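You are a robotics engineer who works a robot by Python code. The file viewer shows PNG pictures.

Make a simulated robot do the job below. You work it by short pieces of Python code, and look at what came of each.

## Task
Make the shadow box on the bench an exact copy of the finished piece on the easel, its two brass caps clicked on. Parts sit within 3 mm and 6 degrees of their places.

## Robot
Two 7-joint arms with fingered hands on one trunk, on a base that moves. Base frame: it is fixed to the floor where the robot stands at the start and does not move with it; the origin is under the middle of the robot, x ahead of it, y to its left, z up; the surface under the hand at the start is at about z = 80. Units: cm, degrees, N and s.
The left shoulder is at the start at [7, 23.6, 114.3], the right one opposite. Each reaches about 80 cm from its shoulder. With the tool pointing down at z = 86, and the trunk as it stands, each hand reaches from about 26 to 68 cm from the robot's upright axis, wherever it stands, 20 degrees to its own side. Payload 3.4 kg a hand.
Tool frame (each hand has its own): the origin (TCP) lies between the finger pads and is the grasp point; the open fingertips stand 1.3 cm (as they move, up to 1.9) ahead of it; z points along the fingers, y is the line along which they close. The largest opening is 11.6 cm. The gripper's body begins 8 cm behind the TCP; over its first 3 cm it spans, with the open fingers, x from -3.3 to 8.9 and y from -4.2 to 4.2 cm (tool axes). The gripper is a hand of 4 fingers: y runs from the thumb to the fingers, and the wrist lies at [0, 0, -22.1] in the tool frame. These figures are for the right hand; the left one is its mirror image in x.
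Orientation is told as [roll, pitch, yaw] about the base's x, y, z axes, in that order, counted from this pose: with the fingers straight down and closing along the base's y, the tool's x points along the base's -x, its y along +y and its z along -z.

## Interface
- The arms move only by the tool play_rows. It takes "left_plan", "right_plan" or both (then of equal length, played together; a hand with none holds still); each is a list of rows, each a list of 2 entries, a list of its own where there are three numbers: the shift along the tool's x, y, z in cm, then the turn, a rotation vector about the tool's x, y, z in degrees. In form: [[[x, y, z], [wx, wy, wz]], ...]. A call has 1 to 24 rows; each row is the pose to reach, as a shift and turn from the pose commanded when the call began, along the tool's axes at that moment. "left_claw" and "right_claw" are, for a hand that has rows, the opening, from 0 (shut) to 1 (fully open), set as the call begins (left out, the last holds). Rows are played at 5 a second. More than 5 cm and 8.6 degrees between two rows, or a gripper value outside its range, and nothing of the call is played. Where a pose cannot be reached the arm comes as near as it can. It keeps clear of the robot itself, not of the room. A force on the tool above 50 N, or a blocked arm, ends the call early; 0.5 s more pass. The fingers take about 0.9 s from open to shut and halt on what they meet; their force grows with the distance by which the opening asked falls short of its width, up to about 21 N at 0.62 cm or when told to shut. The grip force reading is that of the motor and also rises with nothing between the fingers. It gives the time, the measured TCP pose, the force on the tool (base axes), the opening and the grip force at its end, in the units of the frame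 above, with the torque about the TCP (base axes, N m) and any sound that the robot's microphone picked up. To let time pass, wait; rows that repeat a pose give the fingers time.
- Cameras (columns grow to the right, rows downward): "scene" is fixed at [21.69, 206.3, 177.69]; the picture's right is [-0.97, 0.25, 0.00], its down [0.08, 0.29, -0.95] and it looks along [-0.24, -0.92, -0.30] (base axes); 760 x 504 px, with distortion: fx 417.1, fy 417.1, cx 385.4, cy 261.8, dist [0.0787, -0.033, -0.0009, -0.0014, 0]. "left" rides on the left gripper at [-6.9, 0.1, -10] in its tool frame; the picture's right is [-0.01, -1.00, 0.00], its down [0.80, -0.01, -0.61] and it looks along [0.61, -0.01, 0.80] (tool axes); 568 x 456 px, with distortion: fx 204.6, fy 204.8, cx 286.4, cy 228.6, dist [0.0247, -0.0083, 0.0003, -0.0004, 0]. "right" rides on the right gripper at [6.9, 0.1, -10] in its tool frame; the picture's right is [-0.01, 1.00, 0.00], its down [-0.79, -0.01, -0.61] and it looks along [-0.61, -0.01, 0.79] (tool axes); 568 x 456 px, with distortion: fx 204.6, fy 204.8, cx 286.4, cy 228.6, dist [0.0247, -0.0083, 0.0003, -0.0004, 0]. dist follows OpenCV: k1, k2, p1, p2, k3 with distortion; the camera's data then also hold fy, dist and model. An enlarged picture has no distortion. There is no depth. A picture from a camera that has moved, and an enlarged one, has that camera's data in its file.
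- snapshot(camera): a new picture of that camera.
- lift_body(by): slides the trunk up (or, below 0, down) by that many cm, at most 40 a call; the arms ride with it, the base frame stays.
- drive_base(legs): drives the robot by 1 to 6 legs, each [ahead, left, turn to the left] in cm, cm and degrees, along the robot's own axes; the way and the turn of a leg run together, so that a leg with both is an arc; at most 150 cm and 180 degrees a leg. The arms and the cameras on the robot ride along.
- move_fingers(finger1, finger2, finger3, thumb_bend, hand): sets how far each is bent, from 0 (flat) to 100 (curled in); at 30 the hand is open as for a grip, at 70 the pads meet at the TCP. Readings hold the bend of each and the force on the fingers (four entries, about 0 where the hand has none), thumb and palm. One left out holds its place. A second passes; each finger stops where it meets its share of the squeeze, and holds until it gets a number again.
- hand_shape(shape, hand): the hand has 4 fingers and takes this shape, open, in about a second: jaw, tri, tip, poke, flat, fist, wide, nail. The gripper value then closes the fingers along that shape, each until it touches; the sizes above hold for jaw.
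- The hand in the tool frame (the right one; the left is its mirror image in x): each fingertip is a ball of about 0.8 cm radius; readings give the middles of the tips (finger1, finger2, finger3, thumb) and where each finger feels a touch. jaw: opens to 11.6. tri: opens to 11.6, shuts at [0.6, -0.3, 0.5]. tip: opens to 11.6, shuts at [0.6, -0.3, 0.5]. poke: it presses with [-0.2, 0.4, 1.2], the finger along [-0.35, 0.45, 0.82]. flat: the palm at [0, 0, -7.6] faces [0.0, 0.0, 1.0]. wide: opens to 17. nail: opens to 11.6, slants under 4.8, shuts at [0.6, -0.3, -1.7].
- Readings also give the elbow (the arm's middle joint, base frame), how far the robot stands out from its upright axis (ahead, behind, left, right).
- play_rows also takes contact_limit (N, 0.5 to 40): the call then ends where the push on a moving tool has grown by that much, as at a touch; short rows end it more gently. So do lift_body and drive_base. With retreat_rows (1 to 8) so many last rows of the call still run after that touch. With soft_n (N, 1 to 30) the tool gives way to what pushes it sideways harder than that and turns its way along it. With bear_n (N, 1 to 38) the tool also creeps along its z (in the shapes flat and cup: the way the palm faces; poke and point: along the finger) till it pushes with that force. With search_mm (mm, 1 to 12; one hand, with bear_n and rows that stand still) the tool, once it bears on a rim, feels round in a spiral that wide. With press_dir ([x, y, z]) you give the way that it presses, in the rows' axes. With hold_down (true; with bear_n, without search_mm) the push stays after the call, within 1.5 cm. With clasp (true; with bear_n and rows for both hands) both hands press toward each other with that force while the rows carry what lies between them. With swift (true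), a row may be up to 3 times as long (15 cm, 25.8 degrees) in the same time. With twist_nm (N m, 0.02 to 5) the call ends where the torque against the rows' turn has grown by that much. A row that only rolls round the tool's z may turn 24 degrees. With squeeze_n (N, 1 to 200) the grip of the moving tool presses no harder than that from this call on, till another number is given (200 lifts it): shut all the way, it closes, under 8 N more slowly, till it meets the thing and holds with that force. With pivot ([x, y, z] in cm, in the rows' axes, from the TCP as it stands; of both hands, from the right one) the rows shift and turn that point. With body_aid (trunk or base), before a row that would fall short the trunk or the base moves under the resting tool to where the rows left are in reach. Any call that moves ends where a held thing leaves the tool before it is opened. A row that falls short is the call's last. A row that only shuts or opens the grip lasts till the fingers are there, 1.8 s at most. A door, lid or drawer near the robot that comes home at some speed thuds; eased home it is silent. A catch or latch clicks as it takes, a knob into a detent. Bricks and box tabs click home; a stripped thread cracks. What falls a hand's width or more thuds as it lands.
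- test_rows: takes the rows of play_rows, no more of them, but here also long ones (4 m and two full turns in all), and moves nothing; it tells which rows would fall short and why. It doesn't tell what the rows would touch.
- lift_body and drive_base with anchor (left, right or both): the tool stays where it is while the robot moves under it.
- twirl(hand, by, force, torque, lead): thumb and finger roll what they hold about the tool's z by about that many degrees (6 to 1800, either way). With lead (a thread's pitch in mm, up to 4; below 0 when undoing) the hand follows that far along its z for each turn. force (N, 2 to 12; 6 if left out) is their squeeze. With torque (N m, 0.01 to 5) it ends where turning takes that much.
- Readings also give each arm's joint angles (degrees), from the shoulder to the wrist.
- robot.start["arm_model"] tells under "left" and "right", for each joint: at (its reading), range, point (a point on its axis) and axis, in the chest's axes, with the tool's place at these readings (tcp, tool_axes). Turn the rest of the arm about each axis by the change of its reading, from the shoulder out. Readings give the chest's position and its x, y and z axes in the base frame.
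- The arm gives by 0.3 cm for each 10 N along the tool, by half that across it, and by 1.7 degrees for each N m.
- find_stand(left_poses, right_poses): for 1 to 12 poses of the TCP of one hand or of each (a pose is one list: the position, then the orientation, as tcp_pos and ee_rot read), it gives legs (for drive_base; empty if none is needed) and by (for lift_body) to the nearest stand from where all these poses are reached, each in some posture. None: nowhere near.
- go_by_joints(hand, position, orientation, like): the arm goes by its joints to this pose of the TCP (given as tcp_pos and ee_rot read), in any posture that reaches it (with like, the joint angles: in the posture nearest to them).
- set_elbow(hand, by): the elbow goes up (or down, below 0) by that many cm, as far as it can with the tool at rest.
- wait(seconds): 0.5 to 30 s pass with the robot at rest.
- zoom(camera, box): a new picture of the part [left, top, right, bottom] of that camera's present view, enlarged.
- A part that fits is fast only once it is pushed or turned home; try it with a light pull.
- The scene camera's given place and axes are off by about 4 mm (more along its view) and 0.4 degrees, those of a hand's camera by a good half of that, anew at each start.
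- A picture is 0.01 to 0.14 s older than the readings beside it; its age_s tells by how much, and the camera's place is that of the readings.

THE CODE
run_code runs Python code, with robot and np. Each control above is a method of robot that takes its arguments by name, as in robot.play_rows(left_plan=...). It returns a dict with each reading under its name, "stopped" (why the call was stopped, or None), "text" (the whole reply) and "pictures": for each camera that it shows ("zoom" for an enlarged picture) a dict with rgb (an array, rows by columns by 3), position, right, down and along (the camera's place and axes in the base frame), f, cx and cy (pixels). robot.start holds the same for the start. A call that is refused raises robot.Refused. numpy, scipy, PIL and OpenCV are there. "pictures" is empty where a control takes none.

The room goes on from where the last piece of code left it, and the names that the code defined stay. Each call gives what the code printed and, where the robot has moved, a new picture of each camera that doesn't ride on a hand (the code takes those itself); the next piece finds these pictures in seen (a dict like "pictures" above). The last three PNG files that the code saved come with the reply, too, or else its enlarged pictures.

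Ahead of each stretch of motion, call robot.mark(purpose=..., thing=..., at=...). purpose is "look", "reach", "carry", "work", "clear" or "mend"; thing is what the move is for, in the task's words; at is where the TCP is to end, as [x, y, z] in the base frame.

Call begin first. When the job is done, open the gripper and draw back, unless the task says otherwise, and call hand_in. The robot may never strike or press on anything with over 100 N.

Request:
begin()

```text
The code runs in /workdir/runs/start0.
t: 0.0
left_tcp_pos: [53.13, 22.07, 113.03]
left_ee_rot: [0.0, 0.1, -0.1]
left_wrist_force: [0.1, 0.2, 0.5]
left_torque: [0.04, 0.0, -0.02]
left_width: 11.59
left_finger_force: 0.0
left_shape: jaw
left_bend: [30.0, 30.0, 30.0, 30.0]
left_finger forces: [0.0, 0.0, 0.0, 0.1, 0.1, 0.1]
left_fingertips: [[-1.88, 6.55, 0.53], [1.93, 6.57, 0.47], [1.87, -6.66, 0.55], [-1.85, -6.67, 0.5]]
left_joint angles: [107.3, 34.9, -77.7, 70.8, -83.2, 115.3, -51.0]
left_elbow: [29.74, 37.12, 121.97]
right_tcp_pos: [54.42, -18.64, 114.37]
right_ee_rot: [0.0, 0.1, 0.0]
right_wrist_force: [-0.2, -0.6, -0.6]
right_torque: [0.02, -0.01, 0.0]
right_width: 11.59
right_finger_force: 0.0
right_shape: jaw
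right_bend: [30.0, 30.0, 30.0, 30.0]
right_finger forces: [0.1, 0.1, 0.0, 0.0, 0.1, 0.0]
right_fingertips: [[1.9, 6.65, 0.55], [-1.91, 6.58, 0.52], [-1.89, -6.59, 0.53], [1.91, -6.64, 0.55]]
right_joint angles: [109.5, 27.2, -79.0, 62.9, -82.9, 115.3, 129.0]
right_elbow: [31.0, -33.63, 123.35]
trunk travel left (down, up): [-65.0, 29.0]
robot x, y, heading: [0.15, -0.08, 0.1]
stands out: [62.7, 26.3, 44.0, 40.6]
chest position: [0.41, 0.01, 114.3]
chest axes: [[1.0, 0.0, -0.0034], [0.0, 1.0, -0.0002], [0.0034, 0.0002, 1.0]]
at 0 s; pictures: scene
```

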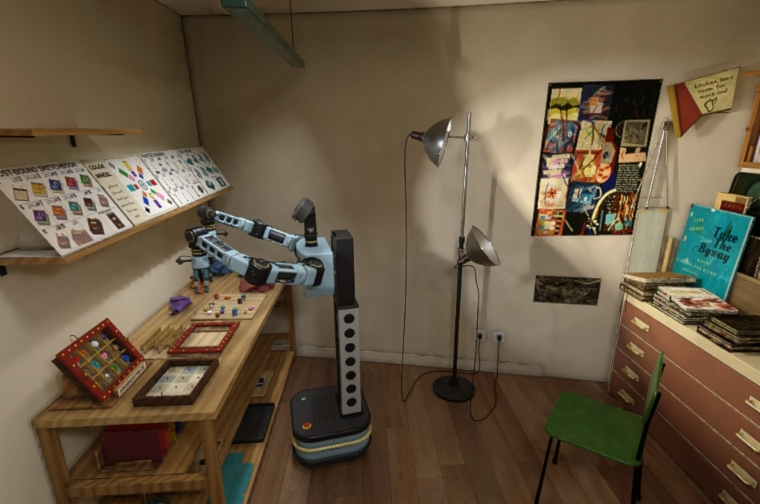

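```python
from PIL import Image
import cv2
def save(p,name):
    Image.fromarray(p['rgb']).save(name)
print(robot.start.keys())
r=robot.zoom(camera='scene',box=[40,270,290,430]); save(r['pictures']['zoom'],'z0.png')
print({k:v for k,v in r['pictures']['zoom'].items() if k!='rgb'}, r['pictures']['zoom']['rgb'].shape)
L=robot.snapshot(camera='left')['pictures']['left']; save(L,'l.png')
R=robot.snapshot(camera='right')['pictures']['right']; save(R,'r.png')
print({k:v for k,v in L.items() if k!='rgb'})
print({k:v for k,v in R.items() if k!='rgb'})
```

```text
dict_keys(['stopped', 'text', 't', 'left_tcp_pos', 'left_ee_rot', 'left_wrist_force', 'left_torque', 'left_width', 'left_finger_force', 'left_shape', 'left_bend', 'left_finger forces', 'left_fingertips', 'left_joint angles', 'left_elbow', 'right_tcp_pos', 'right_ee_rot', 'right_wrist_force', 'right_torque', 'right_width', 'right_finger_force', 'right_shape', 'right_bend', 'right_finger forces', 'right_fingertips', 'right_joint angles', 'right_elbow', 'trunk travel left (down, up)', 'robot x, y, heading', 'stands out', 'chest position', 'chest axes', 'pictures', 'arm_model'])
{'position': array([ 21.69, 206.3 , 177.69]), 'right': array([-0.967 ,  0.2548,  0.    ]), 'down': array([ 0.0775,  0.2942, -0.9526]), 'along': array([-0.2427, -0.9212, -0.3042]), 'f': 1330.7, 'cx': 1059.5, 'cy': -25.3, 'age_s': 0.09} (505, 760, 3)
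{'position': array([ 60.16,  22.05, 123.08]), 'right': array([ 1.03e-02, -1.00e+00, -5.00e-04]), 'down': array([-0.7948, -0.0086,  0.6068]), 'along': array([-0.6068, -0.0058, -0.7949]), 'f': 204.6, 'cx': 286.4, 'cy': 228.6, 'fy': 204.8, 'dist': array([ 0.0247, -0.0083,  0.0003, -0.0004,  0.    ]), 'model': 'radial', 'age_s': 0.082}
{'position': array([ 47.46, -18.64, 124.47]), 'right': array([9.7e-03, 1.0e+00, 6.0e-04]), 'down': array([ 0.795 , -0.0081,  0.6066]), 'along': array([ 0.6066, -0.0054, -0.7951]), 'f': 204.6, 'cx': 286.4, 'cy': 228.6, 'fy': 204.8, 'dist': array([ 0.0247, -0.0083,  0.0003, -0.0004,  0.    ]), 'model': 'radial', 'age_s': 0.088}
at 0 s; pictures: z0.png, l.png, r.png
```

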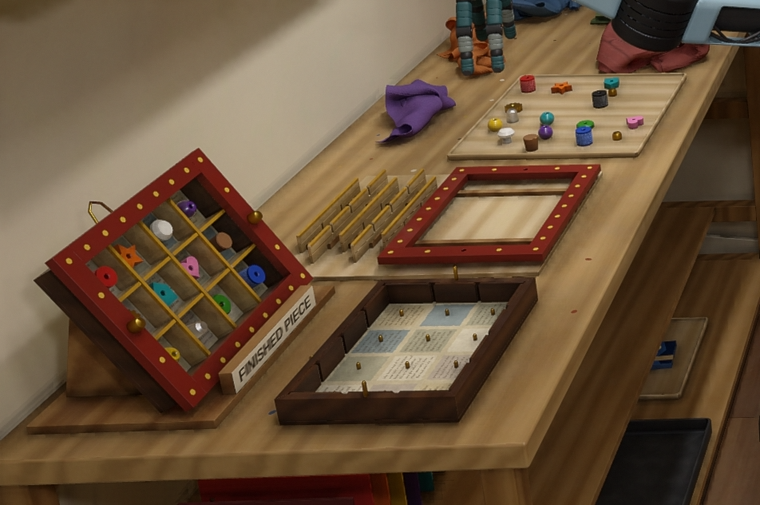

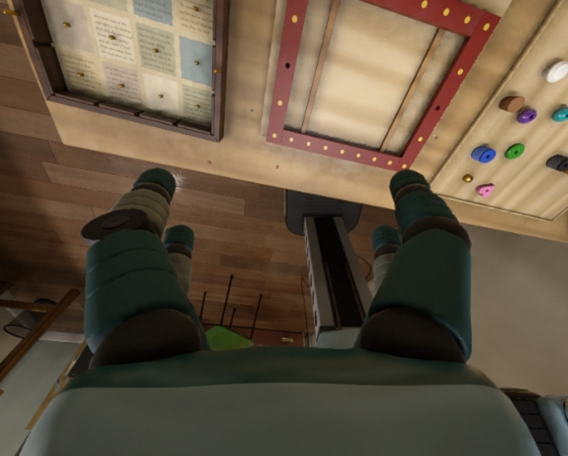

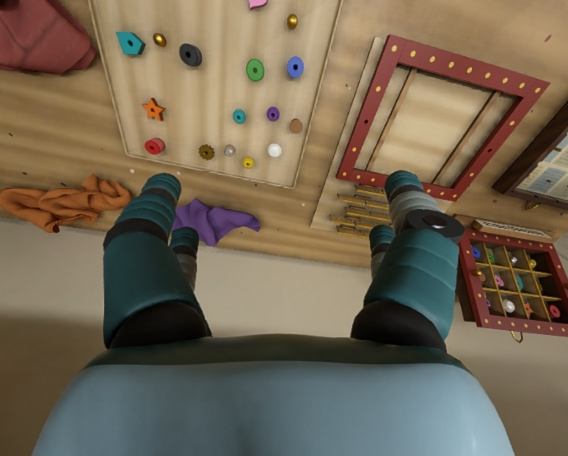

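```python
def zm(cam,box,name=None):
    p=robot.zoom(camera=cam,box=box)['pictures']['zoom']
    if name: save(p,name)
    return p
z1=zm('scene',[45,312,155,412],'z1.png')
z2=zm('scene',[125,350,225,416],'z2.png')
z3=zm('scene',[135,312,245,366],'z3.png')
```

```text
at 0 s; pictures: z1.png, z2.png, z3.png
```

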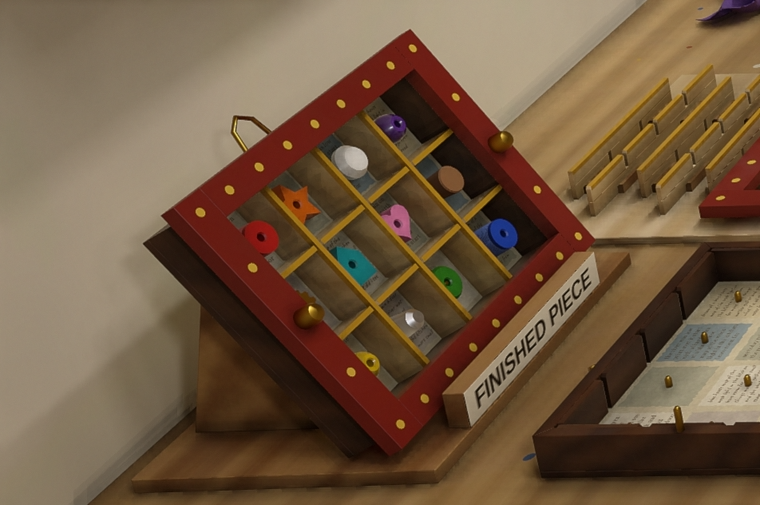

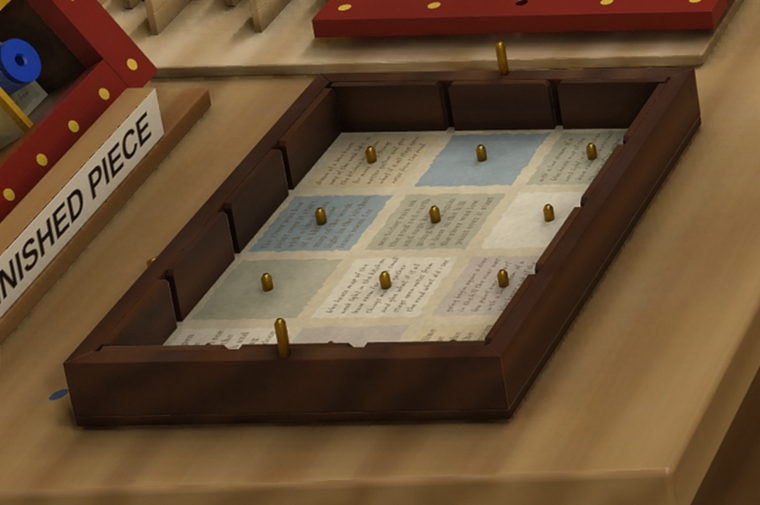

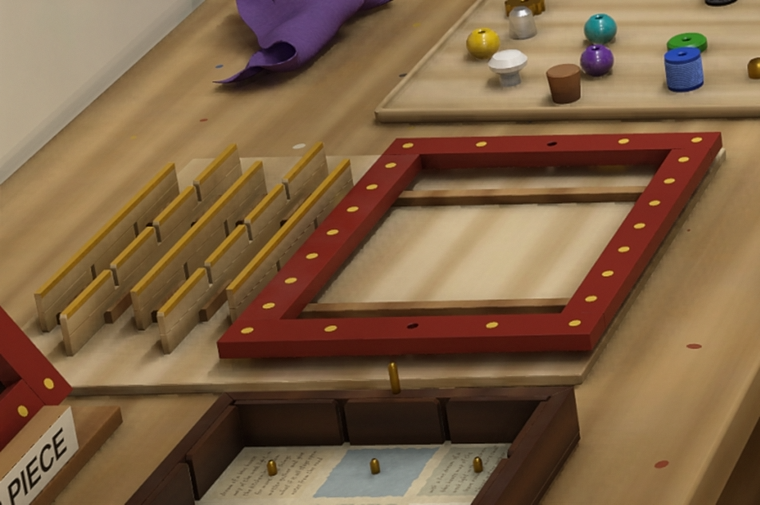

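```python
z4=zm('right',[90,0,350,200],'z4.png')
z5=zm('right',[445,215,568,350],'z5.png')
z6=zm('left',[0,0,240,160],'z6.png')
```

```text
at 0 s; pictures: z4.png, z5.png, z6.png
```

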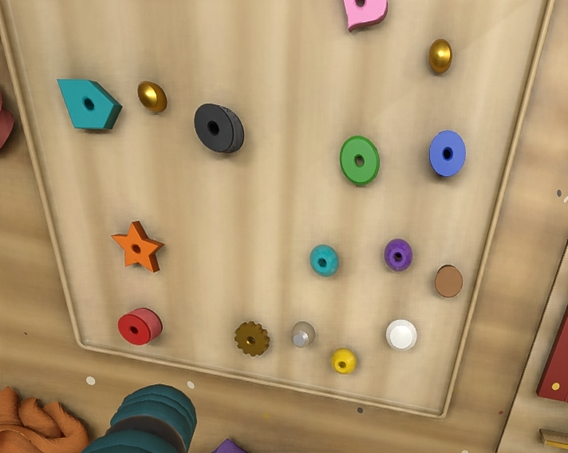

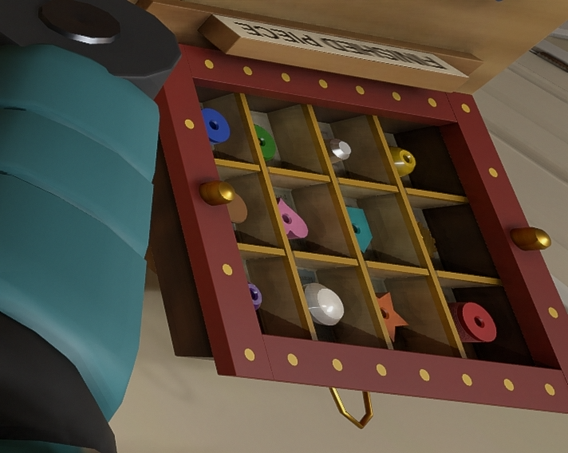

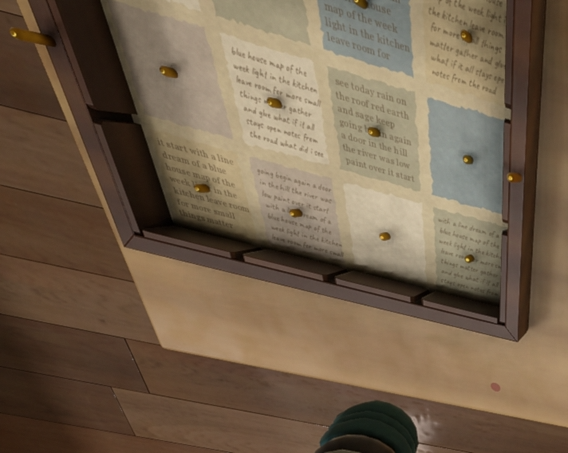

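```python
z1=zm('scene',[62,322,142,398],'z1.png')
z2=zm('scene',[185,285,270,325],'z2.png')
z3=zm('scene',[130,318,200,360],'z3.png')
print({k:v for k,v in z1.items() if k!='rgb'})
print(robot.start['arm_model'])
```

```text
{'position': array([ 21.69, 206.3 , 177.69]), 'right': array([-0.967 ,  0.2548,  0.    ]), 'down': array([ 0.0775,  0.2942, -0.9526]), 'along': array([-0.2427, -0.9212, -0.3042]), 'f': 2832.7, 'cx': 2241.2, 'cy': -396.1, 'age_s': 0.09}
{'left': {'at': [107.25, 34.93, -77.71, 70.84, -83.19, 115.28, -51.0], 'range': [[-66.0, 170.0], [-23.0, 147.0], [-147.0, 147.0], [2.0, 144.0], [-164.0, 164.0], [-115.0, 115.0], [-172.0, 172.0]], 'point': [[6.61, 16.9, 0.03], [6.61, 23.59, 0.04], [13.03, 28.29, 2.05], [29.35, 36.95, 7.83], [37.83, 33.73, 12.33], [52.29, 21.99, 21.22], [52.32, 22.0, 15.72]], 'axis': [[0.0, -1.0, -0.0002], [-0.2999, -0.0001, 0.954], [-0.7821, -0.5725, -0.2459], [0.4093, -0.1744, -0.8956], [-0.7005, 0.5688, -0.431], [0.629, 0.7774, 0.0036], [-0.0057, -0.0001, 1.0]], 'slides': [False, False, False, False, False, False, False], 'tcp': [52.41, 22.0, -0.92], 'tool_axes': [[-1.0, -0.0003, -0.0057], [-0.0003, 1.0, 0.0001], [0.0057, 0.0001, -1.0]]}, 'right': {'at': [109.51, 27.21, -78.97, 62.9, -82.9, 115.28, 129.02], 'range': [[-66.0, 170.0], [-23.0, 147.0], [-147.0, 147.0], [2.0, 144.0], [-164.0, 164.0], [-115.0, 115.0], [-172.0, 172.0]], 'point': [[6.61, -16.94, 0.03], [6.61, -23.63, 0.03], [13.48, -27.38, 2.49], [30.54, -33.63, 9.18], [39.0, -30.41, 13.7], [53.45, -18.68, 22.61], [53.49, -18.68, 17.12]], 'axis': [[0.0, -1.0, -0.0002], [0.3372, 0.0001, -0.9414], [0.8373, -0.4572, 0.2998], [-0.4133, -0.1703, 0.8945], [0.7001, 0.5687, 0.4317], [-0.6289, 0.7775, -0.0044], [0.0068, -0.0002, -1.0]], 'slides': [False, False, False, False, False,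 False, False], 'tcp': [53.61, -18.68, 0.47], 'tool_axes': [[-1.0, 0.0009, -0.0068], [0.0009, 1.0, -0.0001], [0.0068, -0.0002, -1.0]]}}
at 0 s; pictures: z1.png, z2.png, z3.png
```

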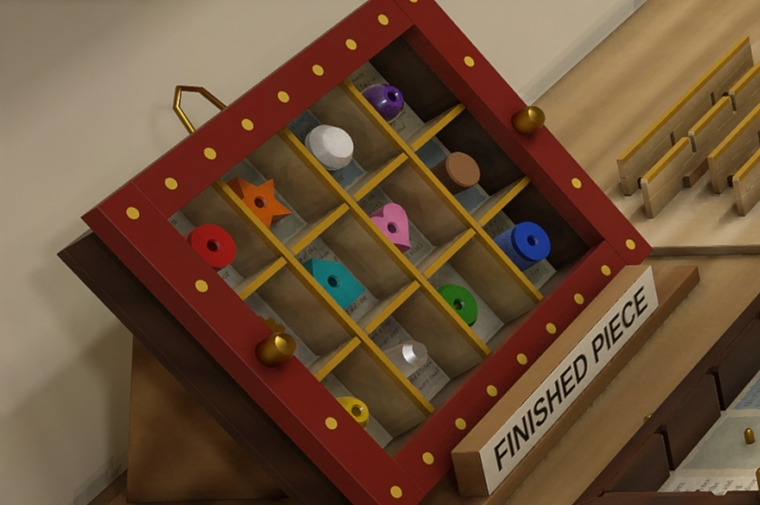

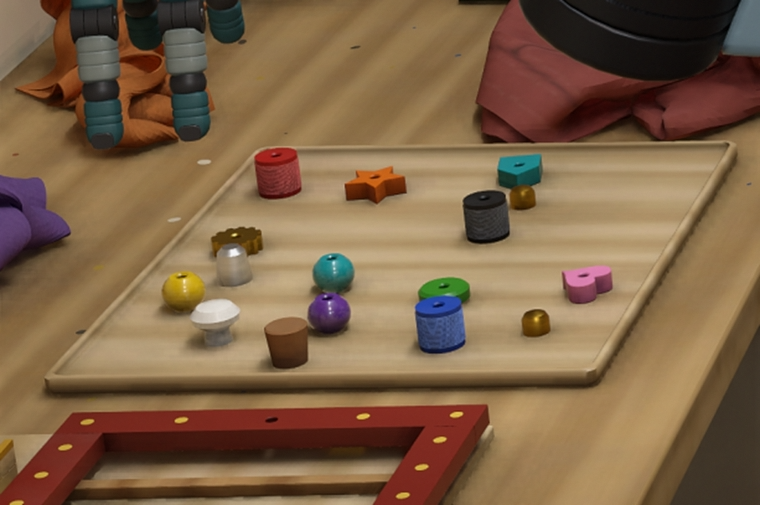

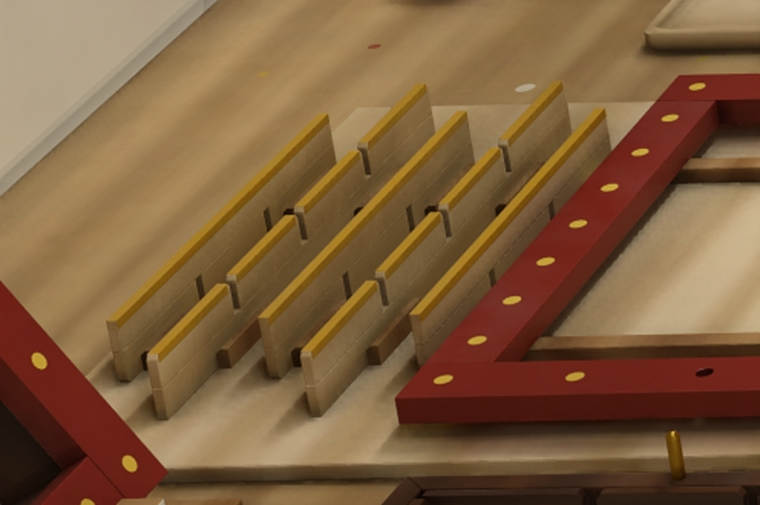

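```python
import json, pickle
from scipy.spatial.transform import Rotation as Rot
def camR(p):
    R=np.array([p['right'],p['down'],p['along']],float)
    u,s,vt=np.linalg.svd(R); return u@vt
def ray(p,u,v):
    fx=p['f']; fy=p.get('fy',fx)
    if 'dist' in p and p['dist'] is not None:
        K=np.array([[fx,0,p['cx']],[0,fy,p['cy']],[0,0,1]])
        xy=cv2.undistortPoints(np.array([[[u,v]]],float),K,np.array(p['dist'],float))[0,0]
    else: xy=[(u-p['cx'])/fx,(v-p['cy'])/fy]
    d=camR(p).T@np.array([xy[0],xy[1],1.0]); return np.array(p['position'],float),d/np.linalg.norm(d)
def onz(p,u,v,z):
    o,d=ray(p,u,v); return o+d*(z-o[2])/d[2]
def proj(p,P):
    P=np.asarray(P,float); sh=P.shape[:-1]
    Q=(P.reshape(-1,3)-p['position'])@camR(p).T
    x=Q[:,0]/Q[:,2]; y=Q[:,1]/Q[:,2]
    if 'dist' in p and p['dist'] is not None:
        k1,k2,p1,p2,k3=p['dist']; r2=x*x+y*y; k=1+k1*r2+k2*r2*r2+k3*r2**3
        x,y=x*k+2*p1*x*y+p2*(r2+2*x*x), y*k+p1*(r2+2*y*y)+2*p2*x*y
    return np.stack([p['f']*x+p['cx'],p.get('fy',p['f'])*y+p['cy']],-1).reshape(*sh,2)
def tri(obs):
    A=np.zeros((3,3)); b=np.zeros(3); rs=[]
    for p,u,v in obs:
        o,d=ray(p,u,v); M=np.eye(3)-np.outer(d,d); A+=M; b+=M@o; rs.append((o,M))
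    X=np.linalg.solve(A,b); return X,[round(float(np.linalg.norm(M@(X-o))),3) for o,M in rs]
def tiles(cam,box,k=4):
    # set of zoom pictures covering box at magnification k
    W,H=(760,504) if cam=='scene' else (568,456)
    w=W/k; h=H/k; out=[]
    nx=max(1,int(np.ceil((box[2]-box[0])/(w*0.92)))); ny=max(1,int(np.ceil((box[3]-box[1])/(h*0.92))))
    xs=np.linspace(box[0],box[2]-w,nx) if nx>1 else [(box[0]+box[2]-w)/2]
    ys=np.linspace(box[1],box[3]-h,ny) if ny>1 else [(box[1]+box[3]-h)/2]
    for x in xs:
        for y in ys:
            x=min(max(x,0),W-w); y=min(max(y,0),H-h)
            out.append(zm(cam,[float(x),float(y),float(x+w),float(y+h)]))
    return out
def ortho(pics,O,U,V,nu,nv):
    # image with pixel (col,row) -> O+col*U+row*V
    if isinstance(pics,dict): pics=[pics]
    g=np.array(O,float)+np.arange(nu)[None,:,None]*np.array(U,float)+np.arange(nv)[:,None,None]*np.array(V,float)
    img=np.zeros((nv,nu,3),np.uint8); best=np.zeros((nv,nu))
    for p in pics:
        uv=proj(p,g).astype(np.float32); H,W=p['rgb'].shape[:2]
        dep=(g-p['position'])@camR(p)[2]
        m=np.minimum(np.minimum(uv[...,0],W-1-uv[...,0]),np.minimum(uv[...,1],H-1-uv[...,1]))*(dep>0)
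        w=cv2.remap(np.ascontiguousarray(p['rgb']),uv[...,0],uv[...,1],cv2.INTER_CUBIC)
        s=m>best; img[s]=w[s]; best[s]=m[s]
    return img
def topdown(pics,x0,x1,y0,y1,z,res=20,grid=5):
    # up = +x, left = +y
    img=ortho(pics,[x1,y1,z],[0,-1/res,0],[-1/res,0,0],int((y1-y0)*res),int((x1-x0)*res)).copy()
    if grid:
        for x in np.arange(np.ceil(x0/grid)*grid,x1,grid):
            r=int(round((x1-x)*res)); cv2.line(img,(0,r),(12,r),(0,255,255),1); cv2.putText(img,'%g'%x,(14,r+4),0,0.4,(0,255,255),1)
            for y in np.arange(np.ceil(y0/grid)*grid,y1,grid):
                c=int(round((y1-y)*res)); cv2.drawMarker(img,(c,r),(0,255,255),cv2.MARKER_CROSS,5,1)
        for y in np.arange(np.ceil(y0/grid)*grid,y1,grid):
            c=int(round((y1-y)*res)); cv2.line(img,(c,0),(c,12),(0,255,255),1); cv2.putText(img,'%g'%y,(c-8,24),0,0.4,(0,255,255),1)
    return img
def sv(img,name): Image.fromarray(img).save(name)
TS=tiles('scene',[30,275,300,430],6)
TL=tiles('left',[0,0,568,260],4)
TR=tiles('right',[0,0,568,350],4)
sv(topdown(TS,30,100,-45,85,80,res=10),'a.png')
sv(topdown(TL,30,100,-45,85,80,res=10),'b.png')
sv(topdown(TR,30,100,-45,85,80,res=10),'c.png')
```

```text
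at 0 s; pictures: a.png, b.png, c.png
```

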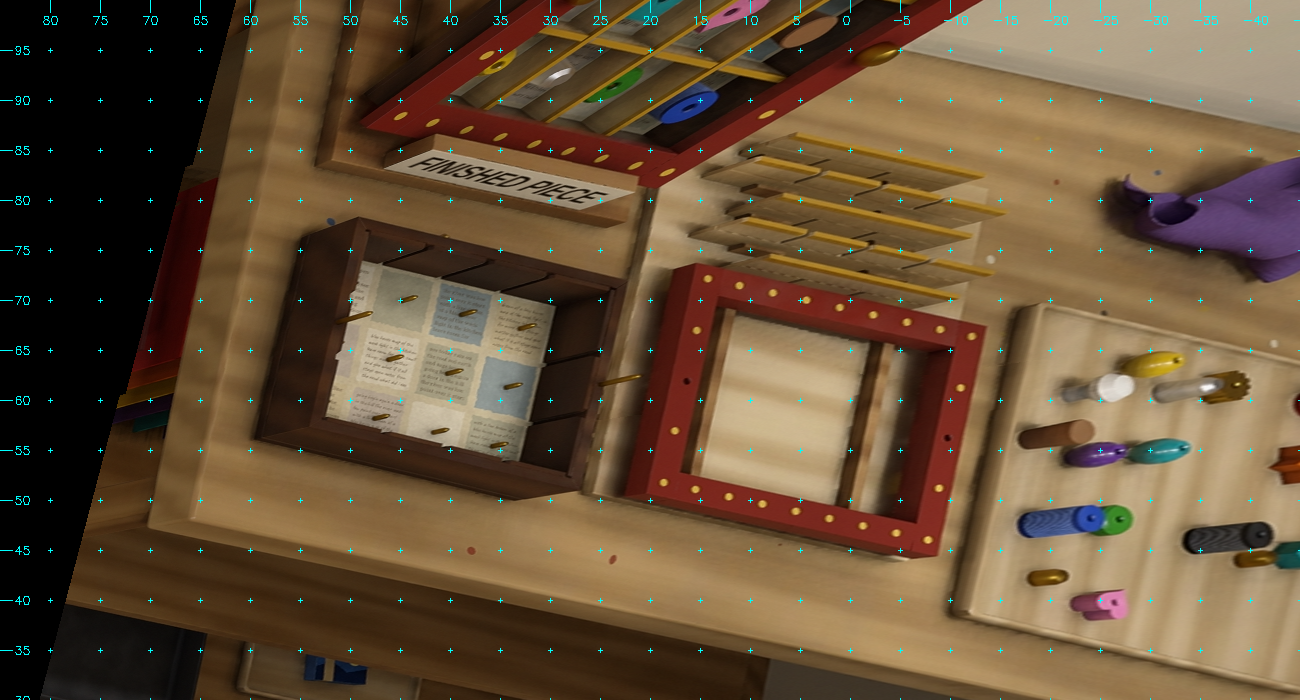

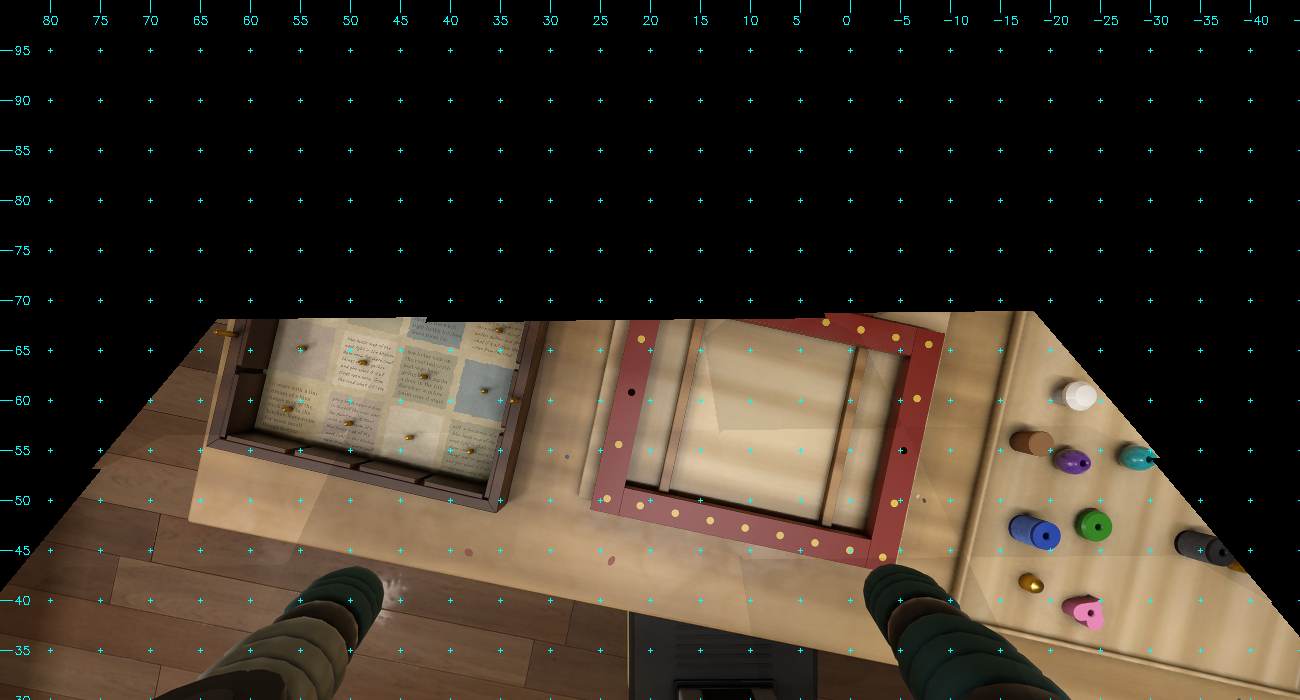

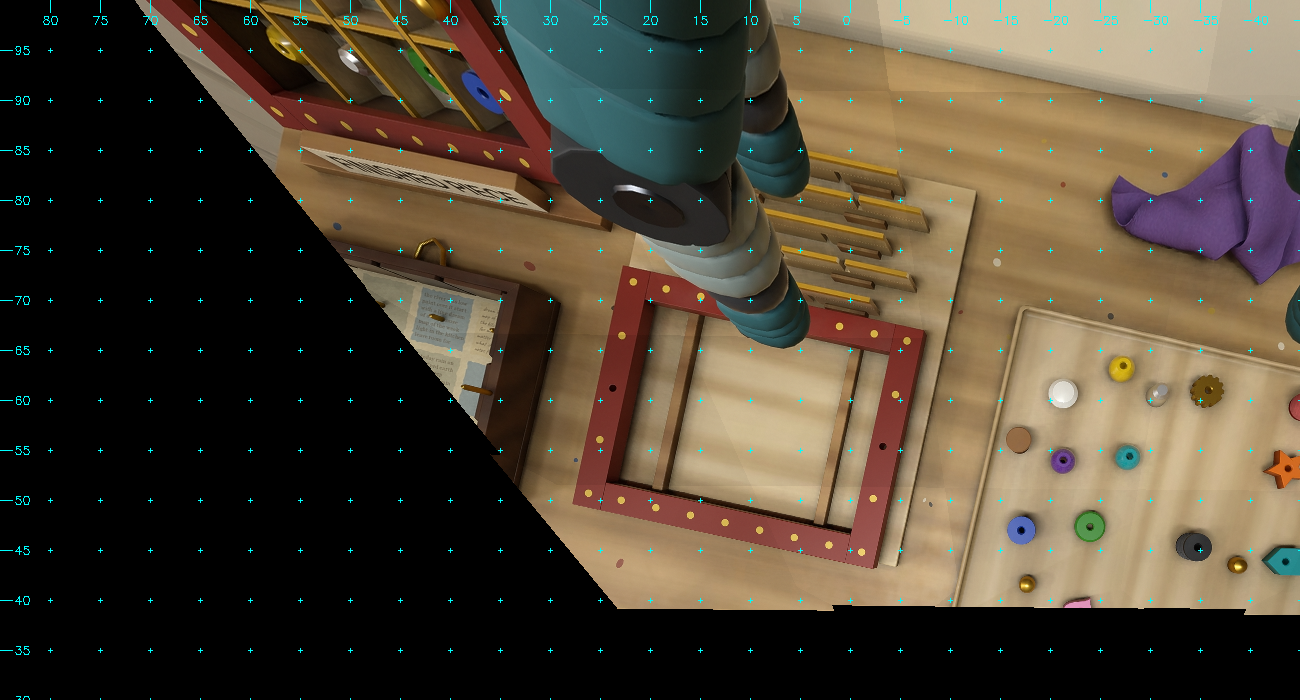

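```python
from scipy.optimize import least_squares
def blobs(img,mask,amin=8,amax=1e9):
    n,lab,st,cen=cv2.connectedComponentsWithStats(mask.astype(np.uint8))
    H,W=mask.shape
    return [(cen[i][0],cen[i][1],st[i][4],lab==i) for i in range(1,n) if amin<=st[i][4]<=amax and st[i][0]>1 and st[i][1]>1 and st[i][0]+st[i][2]<W-1 and st[i][1]+st[i][3]<H-1]
def dots(p):
    im=cv2.GaussianBlur(p['rgb'],(0,0),0.7).astype(float); r,g,b=im[...,0],im[...,1],im[...,2]
    red=(g<0.6*r)&(r>40)
    m=(g>0.62*r)&(r>100)&(b<0.75*g)
    out=[]
    for u,v,a,mm in blobs(im,m,6,3000):
        ring=cv2.dilate(mm.astype(np.uint8),np.ones((9,9)))>0
        ring&=~(cv2.dilate(mm.astype(np.uint8),np.ones((5,5)))>0)
        if red[ring].mean()>0.85:
            w=np.clip(g-np.median(g[ring]),0,None)*(cv2.dilate(mm.astype(np.uint8),np.ones((5,5)))>0)
            yy,xx=np.indices(w.shape); out.append(((w*xx).sum()/w.sum(),(w*yy).sum()/w.sum(),a))
    return out
D={}
for nm,T in [('s',TS),('l',TL),('r',TR)]:
    L_=[]
    for p in T:
        for u,v,a in dots(p):
            P=onz(p,u,v,82.3)
            if not any(np.linalg.norm(P-q[0])<0.5 for q in L_): L_.append((P,p,u,v))
            else:
                q=[q for q in L_ if np.linalg.norm(P-q[0])<0.5][0]; 
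    D[nm]=L_
    print(nm,len(L_)); print(np.round(sorted([tuple(q[0][:2]) for q in L_]),2).tolist())
```

```text
s 44
[[45.48, -2.72], [46.15, 0.38], [46.85, 3.63], [47.56, 6.91], [48.25, 10.17], [48.97, 13.43], [49.68, 16.7], [50.39, 19.96], [50.5, -3.79], [51.06, 23.05], [56.12, 21.96], [60.3, -5.9], [65.35, -6.99], [65.93, 19.85], [66.02, -3.91], [66.73, -0.66], [67.44, 2.62], [68.17, 5.88], [68.88, 9.16], [69.6, 12.41], [70.3, 15.66], [70.98, 18.75], [81.37, 22.72], [82.04, 25.83], [82.74, 29.13], [83.43, 32.44], [84.12, 35.75], [84.82, 39.06], [85.51, 42.36], [86.2, 45.69], [86.87, 48.77], [87.01, 13.06], [92.78, 40.4], [99.78, -8.86], [106.17, 21.41], [107.49, -22.09], [108.3, -18.24], [109.15, -14.18], [110.0, -10.1], [110.86, -6.04], [111.71, -1.97], [112.57, 2.1], [113.43, 6.16], [114.24, 10.0]]
l 10
[[45.17, -1.87], [45.83, 1.24], [46.53, 4.54], [50.27, -2.98], [60.19, -5.13], [65.31, -6.23], [65.82, 20.97], [65.98, -3.12], [66.69, 0.18], [67.41, 3.49]]
r 38
[[44.97, -2.03], [45.64, 1.08], [46.35, 4.36], [47.06, 7.65], [47.77, 10.93], [48.47, 14.21], [49.18, 17.5], [49.89, 20.78], [50.04, -3.12], [50.56, 23.88], [55.64, 22.81], [59.91, -5.23], [65.0, -6.32], [65.5, 20.71], [65.66, -3.22], [66.37, 0.07], [69.21, 13.23], [69.92, 16.52], [70.59, 19.62], [76.4, -74.08], [81.9, 29.96], [82.61, 33.35], [83.32, 36.74], [84.01, 40.12], [84.71, 43.5], [85.41, 46.87], [86.09, 50.24], [86.74, 53.41], [88.3, 31.76], [94.5, 61.7], [108.63, 46.11], [125.05, 57.7], [126.2, 63.32], [127.43, 69.28], [128.66, 75.23], [129.9, 81.19], [131.11, 87.12], [132.34, 93.07]]
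at 0 s; pictures: none, as the robot has not moved
```

```python
COR={'scene':np.zeros(6),'left':np.zeros(6),'right':np.zeros(6)}
def corr(p,cam,c=None):
    c=COR[cam] if c is None else c
    R=camR(p); q=dict(p); q['position']=np.array(p['position'])+R.T@c[:3]
    R2=Rot.from_rotvec(np.radians(c[3:])).as_matrix()@R
    q['right'],q['down'],q['along']=R2; return q
# frame dots: match by proximity
ref=[q for q in D['s'] if q[0][0]<72]
OBS=[] # (cam,pic,u,v,id)
for i,q in enumerate(ref):
    OBS.append(('scene',q[1],q[2],q[3],'f%d'%i))
    for nm,cam in (('l','left'),('r','right')):
        for w in D[nm]:
            if np.linalg.norm(w[0]-q[0]-[-0.4,0.8,0])<0.8: OBS.append((cam,w[1],w[2],w[3],'f%d'%i))
# easel dots: ordered rows
es=sorted([q for q in D['s'] if q[0][0]>72],key=lambda q:q[0][0]); er=sorted([q for q in D['r'] if q[0][0]>72 and q[0][1]>0],key=lambda q:q[0][0])
print([tuple(np.round(q[0][:2],1)) for q in es]);print([tuple(np.round(q[0][:2],1)) for q in er])
for k in range(8):
    s=es[k+1]; r=er[k]; print('bottom',k,tri([(s[1],s[2],s[3]),(r[1],r[2],r[3])]))
for i in range(len(ref)):
    o=[(x[1],x[2],x[3]) for x in OBS if x[4]=='f%d'%i]
    if len(o)>1: print(i,len(o),tri(o))
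```

```text
[(np.float64(81.4), np.float64(22.7)), (np.float64(82.0), np.float64(25.8)), (np.float64(82.7), np.float64(29.1)), (np.float64(83.4), np.float64(32.4)), (np.float64(84.1), np.float64(35.7)), (np.float64(84.8), np.float64(39.1)), (np.float64(85.5), np.float64(42.4)), (np.float64(86.2), np.float64(45.7)), (np.float64(86.9), np.float64(48.8)), (np.float64(87.0), np.float64(13.1)), (np.float64(92.8), np.float64(40.4)), (np.float64(99.8), np.float64(-8.9)), (np.float64(106.2), np.float64(21.4)), (np.float64(107.5), np.float64(-22.1)), (np.float64(108.3), np.float64(-18.2)), (np.float64(109.2), np.float64(-14.2)), (np.float64(110.0), np.float64(-10.1)), (np.float64(110.9), np.float64(-6.0)), (np.float64(111.7), np.float64(-2.0)), (np.float64(112.6), np.float64(2.1)), (np.float64(113.4), np.float64(6.2)), (np.float64(114.2), np.float64(10.0))]
[(np.float64(81.9), np.float64(30.0)), (np.float64(82.6), np.float64(33.4)), (np.float64(83.3), np.float64(36.7)), (np.float64(84.0), np.float64(40.1)), (np.float64(84.7), np.float64(43.5)), (np.float64(85.4), np.float64(46.9)), (np.float64(86.1), np.float64(50.2)), (np.float64(86.7), np.float64(53.4)), (np.float64(88.3), np.float64(31.8)), (np.float64(94.5), np.float64(61.7)), (np.float64(108.6), np.float64(46.1)), (np.float64(125.0), np.float64(57.7)), (np.float64(126.2), np.float64(63.3)), (np.float64(127.4), np.float64(69.3)), (np.float64(128.7), np.float64(75.2)), (np.float64(129.9), np.float64(81.2)), (np.float64(131.1), np.float64(87.1)), (np.float64(132.3), np.float64(93.1))]
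bottom 0 (array([81.01264915, 28.52875126, 83.62991563]), [0.157, 0.157])
bottom 1 (array([81.69384468, 31.80746129, 83.64299817]), [0.157, 0.157])
bottom 2 (array([82.37168862, 35.08212994, 83.65117037]), [0.157, 0.157])
bottom 3 (array([83.04486821, 38.35433126, 83.65742248]), [0.159, 0.159])
bottom 4 (array([83.7237073 , 41.62829301, 83.66253585]), [0.161, 0.161])
bottom 5 (array([84.39825167, 44.89502752, 83.66836545]), [0.167, 0.167])
bottom 6 (array([85.07267887, 48.17693467, 83.66334301]), [0.17, 0.17])
bottom 7 (array([85.70298704, 51.24507443, 83.67727786]), [0.184, 0.184])
0 3 (array([50.24293513, -3.06801545, 82.46992916]), [0.218, 0.17, 0.232])
1 3 (array([65.16368301, -6.28467812, 82.44009345]), [0.17, 0.181, 0.215])
2 3 (array([60.08982883, -5.19213006, 82.44148782]), [0.187, 0.17, 0.223])
3 3 (array([65.83052824, -3.17709659, 82.45062143]), [0.174, 0.187, 0.221])
4 3 (array([66.53274142,  0.11570798, 82.46599012]), [0.179, 0.197, 0.227])
5 2 (array([67.25603227,  3.71262353, 82.81198565]), [0.061, 0.061])
6 2 (array([47.96461214, 10.76258723, 82.58461414]), [0.203, 0.203])
8 2 (array([48.67179163, 14.02774941, 82.58480168]), [0.209, 0.209])
10 2 (array([49.3785511 , 17.29189549, 82.58518912]), [0.211, 0.211])
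11 2 (array([69.27299528, 13.09785408, 82.55722972]), [0.173, 0.173])
12 2 (array([50.08465641, 20.55662785, 82.58424699]), [0.214, 0.214])
13 2 (array([69.97184813, 16.35755632, 82.56840654]), [0.173, 0.173])
14 2 (array([50.75136939, 23.64352607, 82.58420304]), [0.217, 0.217])
15 2 (array([55.79487228, 22.59132379, 82.58090791]), [0.209, 0.209])
16 2 (array([70.64352665, 19.45192722, 82.57112139]), [0.177, 0.177])
17 3 (array([65.6606195 , 20.77697672, 82.55299355]), [0.21, 0.235, 0.295])
18 2 (array([47.27086299,  7.49942025, 82.58283857]), [0.214, 0.214])
19 3 (array([45.19467307, -1.96941925, 82.49631792]), [0.246, 0.181, 0.25])
20 3 (array([45.86086005,  1.13400788, 82.49632294]), [0.25, 0.184, 0.254])
21 3 (array([46.56282721,  4.41768588, 82.50434532]), [0.25, 0.191, 0.258])
at 0 s; pictures: none, as the robot has not moved
```

```python
# frame model: a along the long side (viewer's right +), b toward the top, c out of the face
def frame_model(A=13.25,B=10.4,s=3.355):
    P=[]
    for b in (-B,B):
        for a in [-A]+[s*k for k in range(-3,4)]+[A]: P.append((a,b,0))
    for a in (-A,A):
        for b in (-B/2,B/2): P.append((a,b,0))
    return np.array(P)
th=np.radians(-12.2)
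def poseM(x): return Rot.from_rotvec(x[3:6]).as_matrix(),np.array(x[:3])
def Rab(yaw,tilt=0):
    y=np.radians(yaw); t=np.radians(tilt)
    a=np.array([np.sin(y),-np.cos(y),0]); n=np.array([np.cos(y),np.sin(y),0]); b=n*np.cos(t)+np.array([0,0,np.sin(t)])
    return np.array([a,b,np.cross(a,b)]).T
F0=np.r_[58,8.7,82.5,Rot.from_matrix(Rab(-12.2)).as_rotvec()]
def assign(x,pool,thr):
    R,t=poseM(x); M=frame_model()@R.T+t; out=[]
    for nm,cam in (('s','scene'),('l','left'),('r','right')):
        for q in D[nm]:
            o,d=ray(q[1],q[2],q[3]); e=np.linalg.norm(np.cross(M-o,d),axis=1)
            if e.min()<thr: out.append((cam,q[1],q[2],q[3],int(e.argmin())))
    return out
OF=assign(F0,D,1.0)
best=None
for tilt in range(35,75,2):
    R=Rab(-11.7,tilt); t=np.array([83.04,38.35,83.66])+R[:,1]*10.4
    E=np.r_[t,Rot.from_matrix(R).as_rotvec()]; n=len(assign(E,D,0.7))
    if best is None or n>best[0]: best=(n,tilt,E)
print(len(OF),best[:2]); E0=best[2]; OE=assign(E0,D,1.2); print(len(OE))
def res(x):
    cs={'scene':x[0:6],'left':x[6:12],'right':x[12:18]}; M=frame_model(*x[30:33]); r=[]
    for O,ps in ((OF,x[18:24]),(OE,x[24:30])):
        R,t=poseM(ps); W=M@R.T+t
        for cam,p,u,v,i in O: r+=list((proj(corr(p,cam,cs[cam]),W[i])-[u,v])/0.4)
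    r+=list(x[0:6]/[.3,.3,.5,.3,.3,.3])+list(x[6:12]/[.17,.17,.2,.2,.2,.2])+list(x[12:18]/[.17,.17,.2,.2,.2,.2])
    R,t=poseM(x[18:24]); r+=list(R[:2,2]/0.0005)
    R,t=poseM(x[24:30]); r+=[R[2,0]/0.0005]
    return np.array(r)
s=least_squares(res,np.r_[np.zeros(18),F0,E0,13.25,10.4,3.355],loss='soft_l1')
x=s.x; print(np.round(x,3),np.sqrt(np.mean(s.fun**2)))
COR={'scene':x[0:6].copy(),'left':x[6:12].copy(),'right':x[12:18].copy()}
RF,tF=poseM(x[18:24]); RE,tE=poseM(x[24:30]); print(RF,RE)
TSc=[corr(p,'scene') for p in TS]; TRc=[corr(p,'right') for p in TR]; TLc=[corr(p,'left') for p in TL]
ES=[corr(p,'scene') for p in tiles('scene',[50,315,150,410],6)]
ER=[corr(p,'right') for p in tiles('right',[450,220,568,345],6)]
def face(T,c,res=30):
    return ortho(T,tE-RE[:,0]*15+RE[:,1]*12+RE[:,2]*c,RE[:,0]/res,-RE[:,1]/res,30*res,24*res)
sv(face(ES,-3),'a.png'); sv(face(ER,-3),'b.png')
```

```text
51 (40, 61)
40
[ 3.1900e-01 -4.7000e-02  2.5000e-02 -1.9000e-02 -3.1000e-02 -8.0000e-02
  2.5300e-01 -1.4700e-01  1.6300e-01  4.3700e-01 -2.1000e-02 -4.5800e-01
  2.0300e-01  1.3100e-01 -1.3300e-01 -1.5300e-01  6.5000e-02 -1.6600e-01
  5.7670e+01  8.7480e+00  8.2871e+01  0.0000e+00 -0.0000e+00 -1.7860e+00
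  8.7775e+01  3.7156e+01  9.2701e+01  7.4800e-01 -9.2100e-01 -1.5940e+00
  1.3140e+01  1.0141e+01  3.3310e+00] 1.1416960136033554
[[-2.13610184e-01  9.76918975e-01 -7.37236790e-05]
 [-9.76918977e-01 -2.13610186e-01 -1.45035492e-05]
 [-2.99169212e-05  6.89239553e-05  9.99999997e-01]] [[-2.05796689e-01  4.88544374e-01 -8.47922235e-01]
 [-9.78594768e-01 -1.02791652e-01  1.78286727e-01]
 [-5.83492811e-05  8.66463081e-01  4.99241150e-01]]
at 0 s; pictures: a.png, b.png
```

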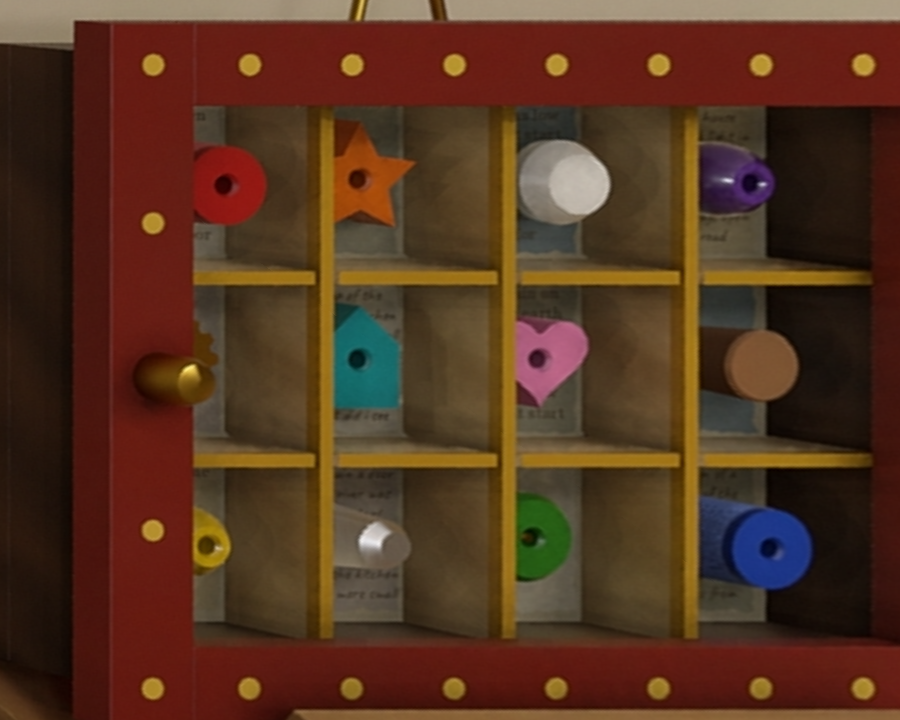

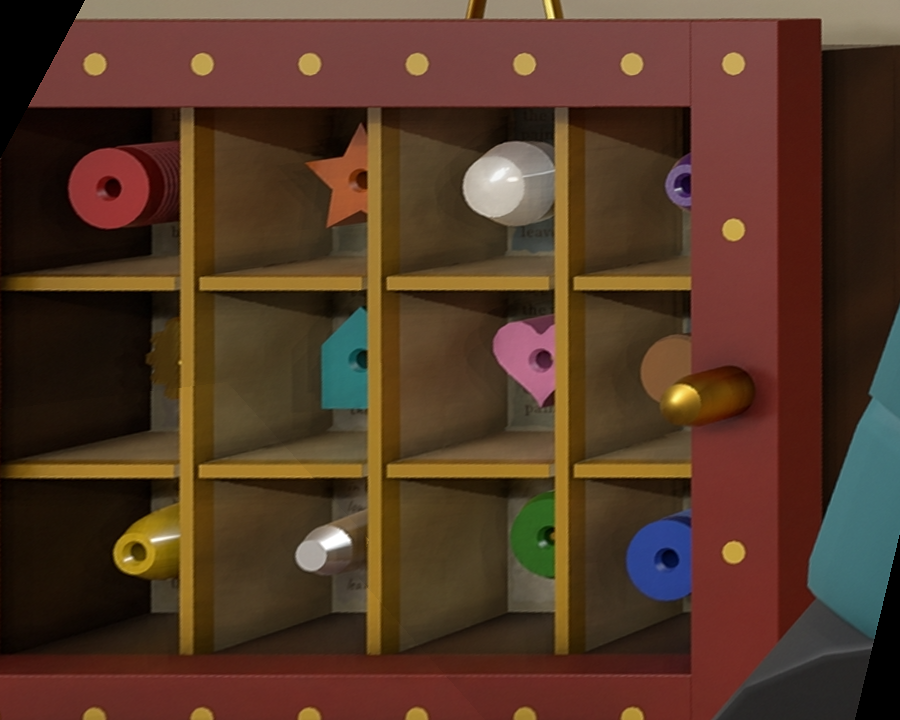

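```python
print(np.degrees(np.arctan2(RF[1,1],RF[0,1])),np.degrees(np.arctan2(RE[1,1],RE[0,1])))
def zat(cam,P,half):
    # enlarged, corrected picture round a world point
    base=robot.snapshot(camera=cam)['pictures'][cam]
    u,v=proj(corr(base,cam),np.array(P,float)); H,W=base['rgb'].shape[:2]
    hw=half; hh=half*H/W
    u=min(max(u,hw),W-hw); v=min(max(v,hh),H-hh)
    p=zm(cam,[float(u-hw),float(v-hh),float(u+hw),float(v+hh)]); q=corr(p,cam); q['raw']=p; return q
def gridimg(img,step=50,scale=1):
    im=cv2.resize(img,None,fx=scale,fy=scale,interpolation=cv2.INTER_CUBIC) if scale!=1 else img.copy()
    for u in range(0,img.shape[1],step):
        cv2.line(im,(int(u*scale),0),(int(u*scale),8),(0,255,255),1); cv2.putText(im,str(u),(int(u*scale)+2,18),0,0.35,(0,255,255),1)
    for v in range(0,img.shape[0],step):
        cv2.line(im,(0,int(v*scale)),(8,int(v*scale)),(0,255,255),1); cv2.putText(im,str(v),(10,int(v*scale)+4),0,0.35,(0,255,255),1)
    return im
bs=zat('scene',[62,45,82],48); bl=zat('left',[58,40,82],60)
sv(gridimg(bs['rgb'],scale=1.6),'a.png'); sv(gridimg(bl['rgb'],scale=1.6),'b.png')
sv(topdown(TLc,48,70,28,62,80.9,res=35,grid=5),'c.png')
```

```text
-12.334002771491859 -11.881942749202798
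at 0 s; pictures: a.png, b.png, c.png
```

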